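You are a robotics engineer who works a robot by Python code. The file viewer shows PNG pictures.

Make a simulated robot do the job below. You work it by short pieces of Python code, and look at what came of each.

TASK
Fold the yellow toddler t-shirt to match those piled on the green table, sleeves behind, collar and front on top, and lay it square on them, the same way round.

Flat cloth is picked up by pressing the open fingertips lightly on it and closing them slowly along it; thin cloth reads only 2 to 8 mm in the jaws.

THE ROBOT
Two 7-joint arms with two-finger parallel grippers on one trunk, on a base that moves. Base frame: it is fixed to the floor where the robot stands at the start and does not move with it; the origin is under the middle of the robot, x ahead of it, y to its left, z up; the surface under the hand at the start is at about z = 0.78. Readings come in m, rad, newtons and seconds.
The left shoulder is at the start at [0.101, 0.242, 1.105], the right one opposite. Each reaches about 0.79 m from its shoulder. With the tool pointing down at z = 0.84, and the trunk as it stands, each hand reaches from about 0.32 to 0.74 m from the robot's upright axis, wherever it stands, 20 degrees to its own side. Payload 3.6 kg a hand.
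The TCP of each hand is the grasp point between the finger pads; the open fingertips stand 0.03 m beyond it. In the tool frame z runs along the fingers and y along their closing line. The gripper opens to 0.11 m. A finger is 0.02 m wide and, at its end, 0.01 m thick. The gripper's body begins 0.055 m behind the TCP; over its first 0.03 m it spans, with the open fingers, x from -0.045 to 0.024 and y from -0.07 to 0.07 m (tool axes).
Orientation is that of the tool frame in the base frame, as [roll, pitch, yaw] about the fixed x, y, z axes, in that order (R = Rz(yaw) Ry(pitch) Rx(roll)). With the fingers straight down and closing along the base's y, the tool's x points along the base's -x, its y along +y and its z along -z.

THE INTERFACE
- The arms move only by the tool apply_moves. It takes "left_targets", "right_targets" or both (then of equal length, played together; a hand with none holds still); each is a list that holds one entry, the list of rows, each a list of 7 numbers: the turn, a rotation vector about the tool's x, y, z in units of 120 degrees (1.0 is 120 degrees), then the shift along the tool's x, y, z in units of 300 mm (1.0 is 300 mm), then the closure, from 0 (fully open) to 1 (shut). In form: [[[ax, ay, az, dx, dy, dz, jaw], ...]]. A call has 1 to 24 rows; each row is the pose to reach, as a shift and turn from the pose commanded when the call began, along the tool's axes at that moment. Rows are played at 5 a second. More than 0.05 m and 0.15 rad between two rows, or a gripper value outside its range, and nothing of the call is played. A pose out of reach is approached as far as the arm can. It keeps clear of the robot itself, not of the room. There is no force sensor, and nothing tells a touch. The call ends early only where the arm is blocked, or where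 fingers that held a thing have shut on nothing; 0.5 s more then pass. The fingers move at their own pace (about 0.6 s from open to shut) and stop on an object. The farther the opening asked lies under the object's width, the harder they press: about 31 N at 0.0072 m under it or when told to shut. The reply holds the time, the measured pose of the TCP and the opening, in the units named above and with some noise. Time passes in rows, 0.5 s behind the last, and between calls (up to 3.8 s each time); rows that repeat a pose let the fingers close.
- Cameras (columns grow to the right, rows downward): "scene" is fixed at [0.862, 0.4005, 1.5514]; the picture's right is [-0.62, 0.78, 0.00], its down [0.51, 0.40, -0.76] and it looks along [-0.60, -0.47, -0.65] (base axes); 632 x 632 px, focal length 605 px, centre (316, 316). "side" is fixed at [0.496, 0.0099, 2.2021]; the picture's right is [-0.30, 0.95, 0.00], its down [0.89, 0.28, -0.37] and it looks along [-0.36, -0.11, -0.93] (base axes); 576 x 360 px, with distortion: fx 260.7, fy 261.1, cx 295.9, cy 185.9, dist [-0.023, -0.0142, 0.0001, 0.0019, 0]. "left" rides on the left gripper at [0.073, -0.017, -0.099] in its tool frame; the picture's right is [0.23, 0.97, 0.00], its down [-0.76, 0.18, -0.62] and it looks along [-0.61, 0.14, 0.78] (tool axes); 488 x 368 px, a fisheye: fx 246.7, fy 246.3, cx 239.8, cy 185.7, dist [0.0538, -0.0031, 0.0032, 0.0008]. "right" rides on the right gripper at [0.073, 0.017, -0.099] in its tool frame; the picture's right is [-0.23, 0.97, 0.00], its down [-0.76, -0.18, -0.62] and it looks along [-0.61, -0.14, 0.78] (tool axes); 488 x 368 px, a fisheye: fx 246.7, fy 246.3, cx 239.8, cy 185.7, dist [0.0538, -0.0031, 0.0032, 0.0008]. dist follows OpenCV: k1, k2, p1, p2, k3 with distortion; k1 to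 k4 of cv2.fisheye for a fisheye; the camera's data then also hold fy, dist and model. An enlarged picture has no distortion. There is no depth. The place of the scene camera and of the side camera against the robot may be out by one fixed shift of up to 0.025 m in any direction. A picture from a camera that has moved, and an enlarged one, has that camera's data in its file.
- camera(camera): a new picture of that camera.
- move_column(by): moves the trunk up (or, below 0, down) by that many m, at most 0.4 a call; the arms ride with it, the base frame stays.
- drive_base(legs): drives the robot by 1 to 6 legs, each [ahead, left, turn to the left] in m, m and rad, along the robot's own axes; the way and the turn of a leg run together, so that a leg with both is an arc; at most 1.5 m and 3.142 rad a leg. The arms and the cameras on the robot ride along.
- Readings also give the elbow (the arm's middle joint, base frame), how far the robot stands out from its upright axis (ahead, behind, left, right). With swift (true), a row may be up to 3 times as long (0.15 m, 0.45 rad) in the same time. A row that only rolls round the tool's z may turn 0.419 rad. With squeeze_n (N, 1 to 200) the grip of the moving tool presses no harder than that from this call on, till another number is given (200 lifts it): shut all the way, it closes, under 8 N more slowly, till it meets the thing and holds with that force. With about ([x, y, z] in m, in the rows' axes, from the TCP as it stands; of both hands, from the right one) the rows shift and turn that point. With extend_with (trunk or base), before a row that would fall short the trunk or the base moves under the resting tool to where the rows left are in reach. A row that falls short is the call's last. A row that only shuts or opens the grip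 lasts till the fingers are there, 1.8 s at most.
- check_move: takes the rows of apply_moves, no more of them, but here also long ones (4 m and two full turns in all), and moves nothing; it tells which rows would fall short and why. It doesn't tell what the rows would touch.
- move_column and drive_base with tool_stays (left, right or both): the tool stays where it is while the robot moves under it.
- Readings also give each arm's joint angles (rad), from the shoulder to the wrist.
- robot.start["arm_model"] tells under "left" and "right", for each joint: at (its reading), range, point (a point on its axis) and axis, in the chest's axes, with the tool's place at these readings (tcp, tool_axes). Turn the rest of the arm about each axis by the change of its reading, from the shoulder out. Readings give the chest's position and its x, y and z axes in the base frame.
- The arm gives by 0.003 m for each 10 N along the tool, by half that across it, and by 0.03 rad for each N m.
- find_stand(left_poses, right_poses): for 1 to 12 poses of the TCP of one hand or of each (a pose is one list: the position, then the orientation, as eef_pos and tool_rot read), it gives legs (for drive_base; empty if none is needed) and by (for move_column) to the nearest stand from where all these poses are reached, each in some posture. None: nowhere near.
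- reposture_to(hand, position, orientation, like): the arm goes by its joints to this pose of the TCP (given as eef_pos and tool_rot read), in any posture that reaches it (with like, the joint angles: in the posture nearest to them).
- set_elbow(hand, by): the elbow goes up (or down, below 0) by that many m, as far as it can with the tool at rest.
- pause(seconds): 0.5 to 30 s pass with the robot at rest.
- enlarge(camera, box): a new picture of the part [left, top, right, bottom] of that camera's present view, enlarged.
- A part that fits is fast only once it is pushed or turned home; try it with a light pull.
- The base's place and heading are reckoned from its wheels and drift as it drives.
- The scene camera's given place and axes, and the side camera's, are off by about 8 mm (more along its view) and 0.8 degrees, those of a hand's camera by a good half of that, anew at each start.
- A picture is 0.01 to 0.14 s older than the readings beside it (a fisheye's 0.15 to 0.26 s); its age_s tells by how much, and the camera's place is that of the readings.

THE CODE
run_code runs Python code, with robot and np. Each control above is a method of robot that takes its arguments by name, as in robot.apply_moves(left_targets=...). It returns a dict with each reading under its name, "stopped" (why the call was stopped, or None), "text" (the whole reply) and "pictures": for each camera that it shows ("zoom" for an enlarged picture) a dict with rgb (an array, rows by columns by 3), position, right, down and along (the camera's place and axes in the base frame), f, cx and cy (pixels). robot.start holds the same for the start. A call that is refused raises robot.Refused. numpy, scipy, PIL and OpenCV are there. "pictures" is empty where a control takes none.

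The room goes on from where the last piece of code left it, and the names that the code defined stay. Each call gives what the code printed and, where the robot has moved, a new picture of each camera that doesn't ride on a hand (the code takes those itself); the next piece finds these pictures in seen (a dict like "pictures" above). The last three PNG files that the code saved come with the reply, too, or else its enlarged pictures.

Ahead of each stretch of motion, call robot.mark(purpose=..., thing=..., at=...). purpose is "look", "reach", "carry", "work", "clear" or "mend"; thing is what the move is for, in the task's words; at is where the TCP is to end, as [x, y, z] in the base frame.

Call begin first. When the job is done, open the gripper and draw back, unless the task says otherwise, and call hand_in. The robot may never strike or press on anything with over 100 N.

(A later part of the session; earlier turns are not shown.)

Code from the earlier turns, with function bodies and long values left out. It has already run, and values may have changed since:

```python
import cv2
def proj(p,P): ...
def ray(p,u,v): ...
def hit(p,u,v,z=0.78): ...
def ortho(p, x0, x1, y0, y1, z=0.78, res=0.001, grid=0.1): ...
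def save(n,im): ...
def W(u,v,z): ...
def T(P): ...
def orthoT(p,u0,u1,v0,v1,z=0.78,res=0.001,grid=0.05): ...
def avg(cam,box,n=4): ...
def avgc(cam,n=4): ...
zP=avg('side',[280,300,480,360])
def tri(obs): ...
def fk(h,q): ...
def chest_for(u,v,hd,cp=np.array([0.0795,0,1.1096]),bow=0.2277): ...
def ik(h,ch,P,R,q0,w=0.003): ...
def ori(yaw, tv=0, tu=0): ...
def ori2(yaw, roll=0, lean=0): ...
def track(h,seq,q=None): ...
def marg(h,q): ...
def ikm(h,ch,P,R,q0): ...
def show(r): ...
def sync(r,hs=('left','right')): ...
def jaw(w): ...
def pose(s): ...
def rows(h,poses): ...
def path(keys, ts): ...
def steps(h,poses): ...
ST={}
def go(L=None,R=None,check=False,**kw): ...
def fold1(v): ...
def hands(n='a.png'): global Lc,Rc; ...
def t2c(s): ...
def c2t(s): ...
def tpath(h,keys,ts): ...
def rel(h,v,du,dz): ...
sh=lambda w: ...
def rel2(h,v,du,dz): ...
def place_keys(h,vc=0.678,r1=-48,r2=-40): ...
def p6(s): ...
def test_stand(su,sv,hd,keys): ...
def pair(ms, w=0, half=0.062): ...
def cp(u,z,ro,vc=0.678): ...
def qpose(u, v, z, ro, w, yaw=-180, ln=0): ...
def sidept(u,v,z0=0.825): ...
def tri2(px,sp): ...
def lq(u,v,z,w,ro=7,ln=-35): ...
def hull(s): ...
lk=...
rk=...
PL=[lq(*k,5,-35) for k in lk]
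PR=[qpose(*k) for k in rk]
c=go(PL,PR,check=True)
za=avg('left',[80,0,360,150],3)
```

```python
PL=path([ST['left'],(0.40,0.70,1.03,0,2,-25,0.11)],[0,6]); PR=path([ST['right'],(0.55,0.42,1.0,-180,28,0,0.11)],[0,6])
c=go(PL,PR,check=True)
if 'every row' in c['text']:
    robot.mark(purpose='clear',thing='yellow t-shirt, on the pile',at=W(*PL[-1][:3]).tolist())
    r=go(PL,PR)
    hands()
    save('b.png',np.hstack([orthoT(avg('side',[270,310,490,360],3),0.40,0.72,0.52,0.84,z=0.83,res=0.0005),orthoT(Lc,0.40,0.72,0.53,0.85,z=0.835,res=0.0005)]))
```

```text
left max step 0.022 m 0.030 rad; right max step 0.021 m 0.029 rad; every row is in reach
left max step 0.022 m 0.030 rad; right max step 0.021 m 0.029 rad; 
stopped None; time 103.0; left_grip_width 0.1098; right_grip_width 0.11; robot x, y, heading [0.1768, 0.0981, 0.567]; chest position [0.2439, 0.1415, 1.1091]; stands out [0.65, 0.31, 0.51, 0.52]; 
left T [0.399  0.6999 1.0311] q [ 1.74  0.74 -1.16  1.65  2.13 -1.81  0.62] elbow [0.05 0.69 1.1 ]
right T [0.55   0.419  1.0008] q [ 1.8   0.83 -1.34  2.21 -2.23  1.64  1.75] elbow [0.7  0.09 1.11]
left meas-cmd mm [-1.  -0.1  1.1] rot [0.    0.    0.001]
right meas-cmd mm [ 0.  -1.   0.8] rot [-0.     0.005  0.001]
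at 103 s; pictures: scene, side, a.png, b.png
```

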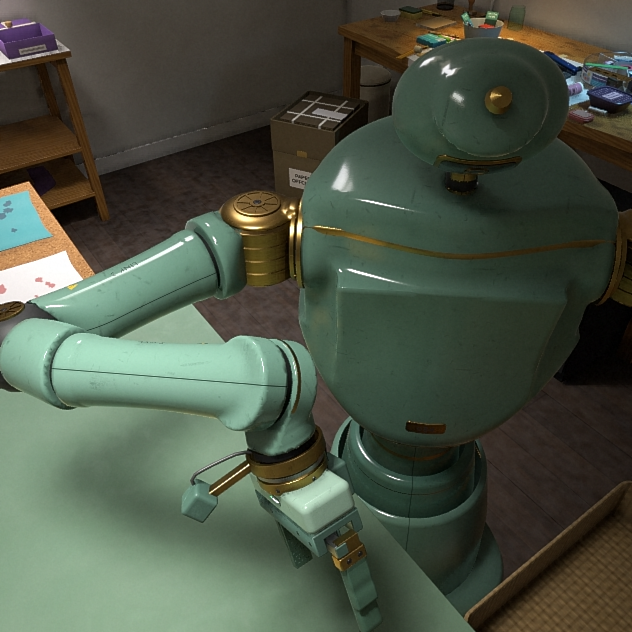

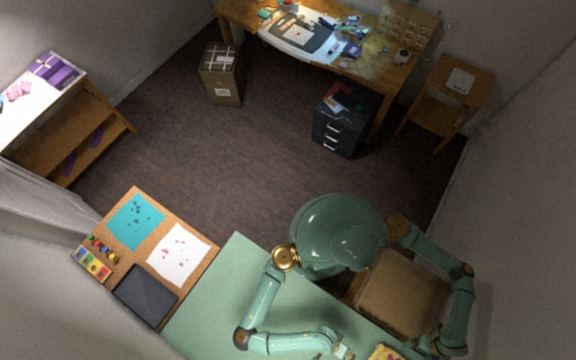

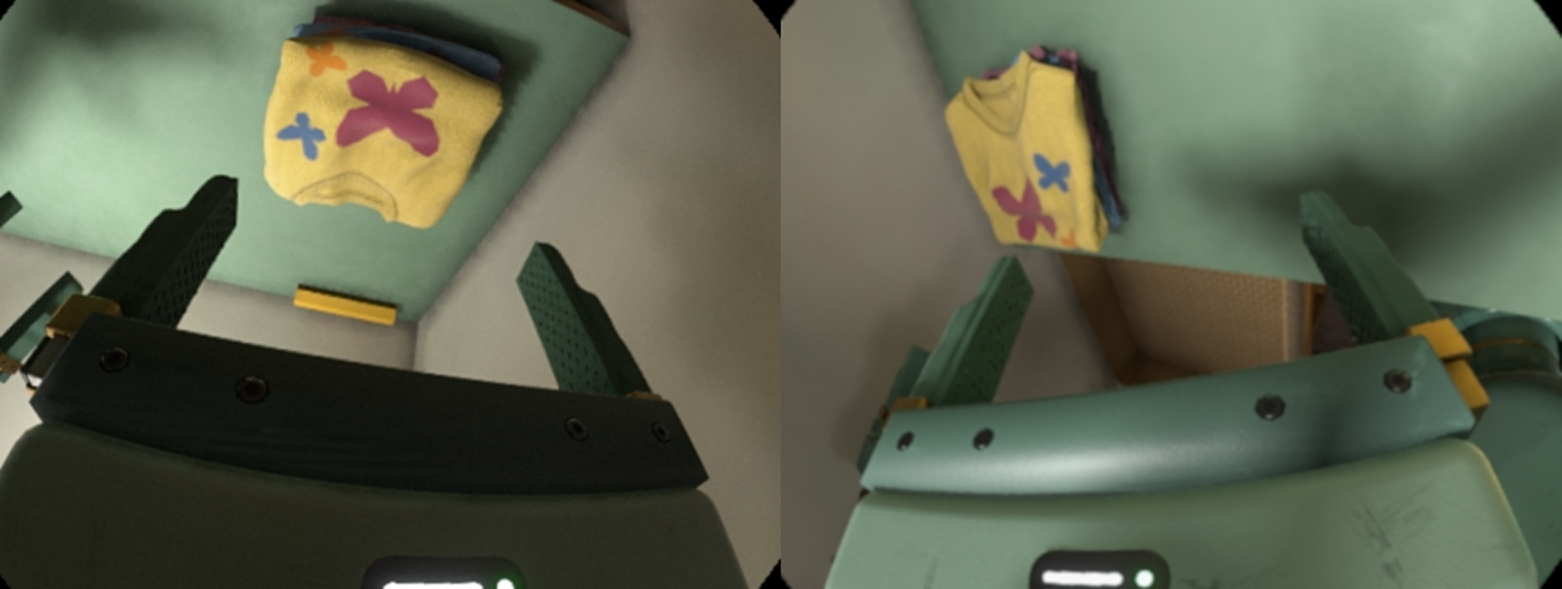

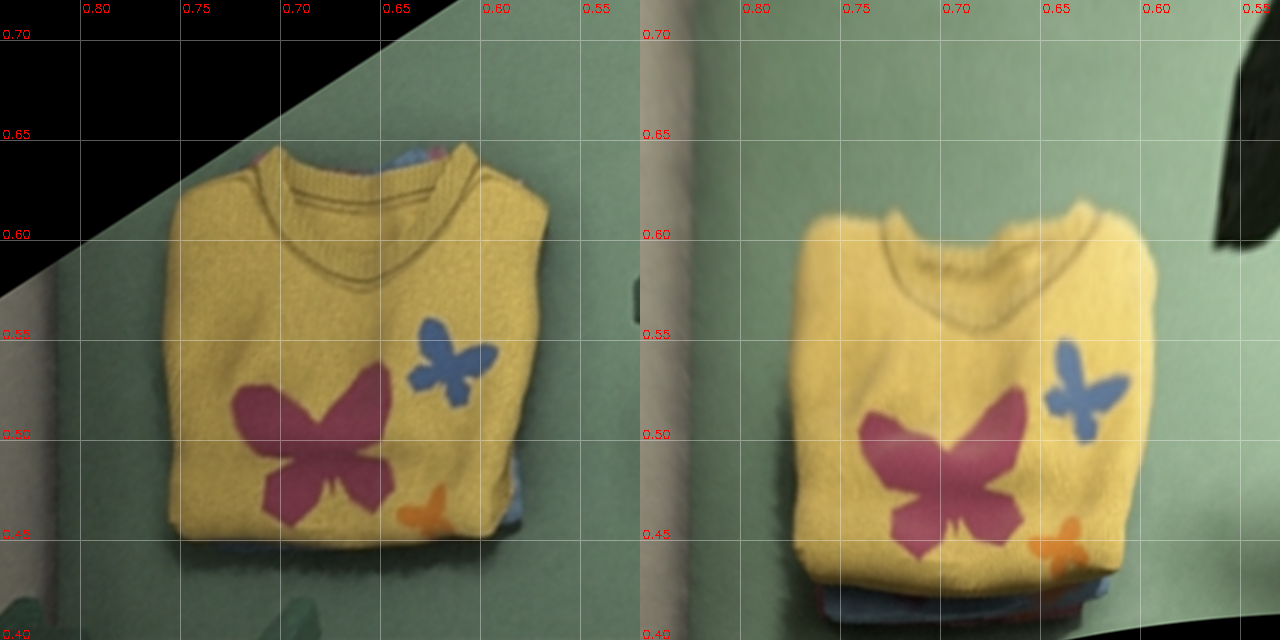

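Request:
hand_in()

```text
Handed in.
```

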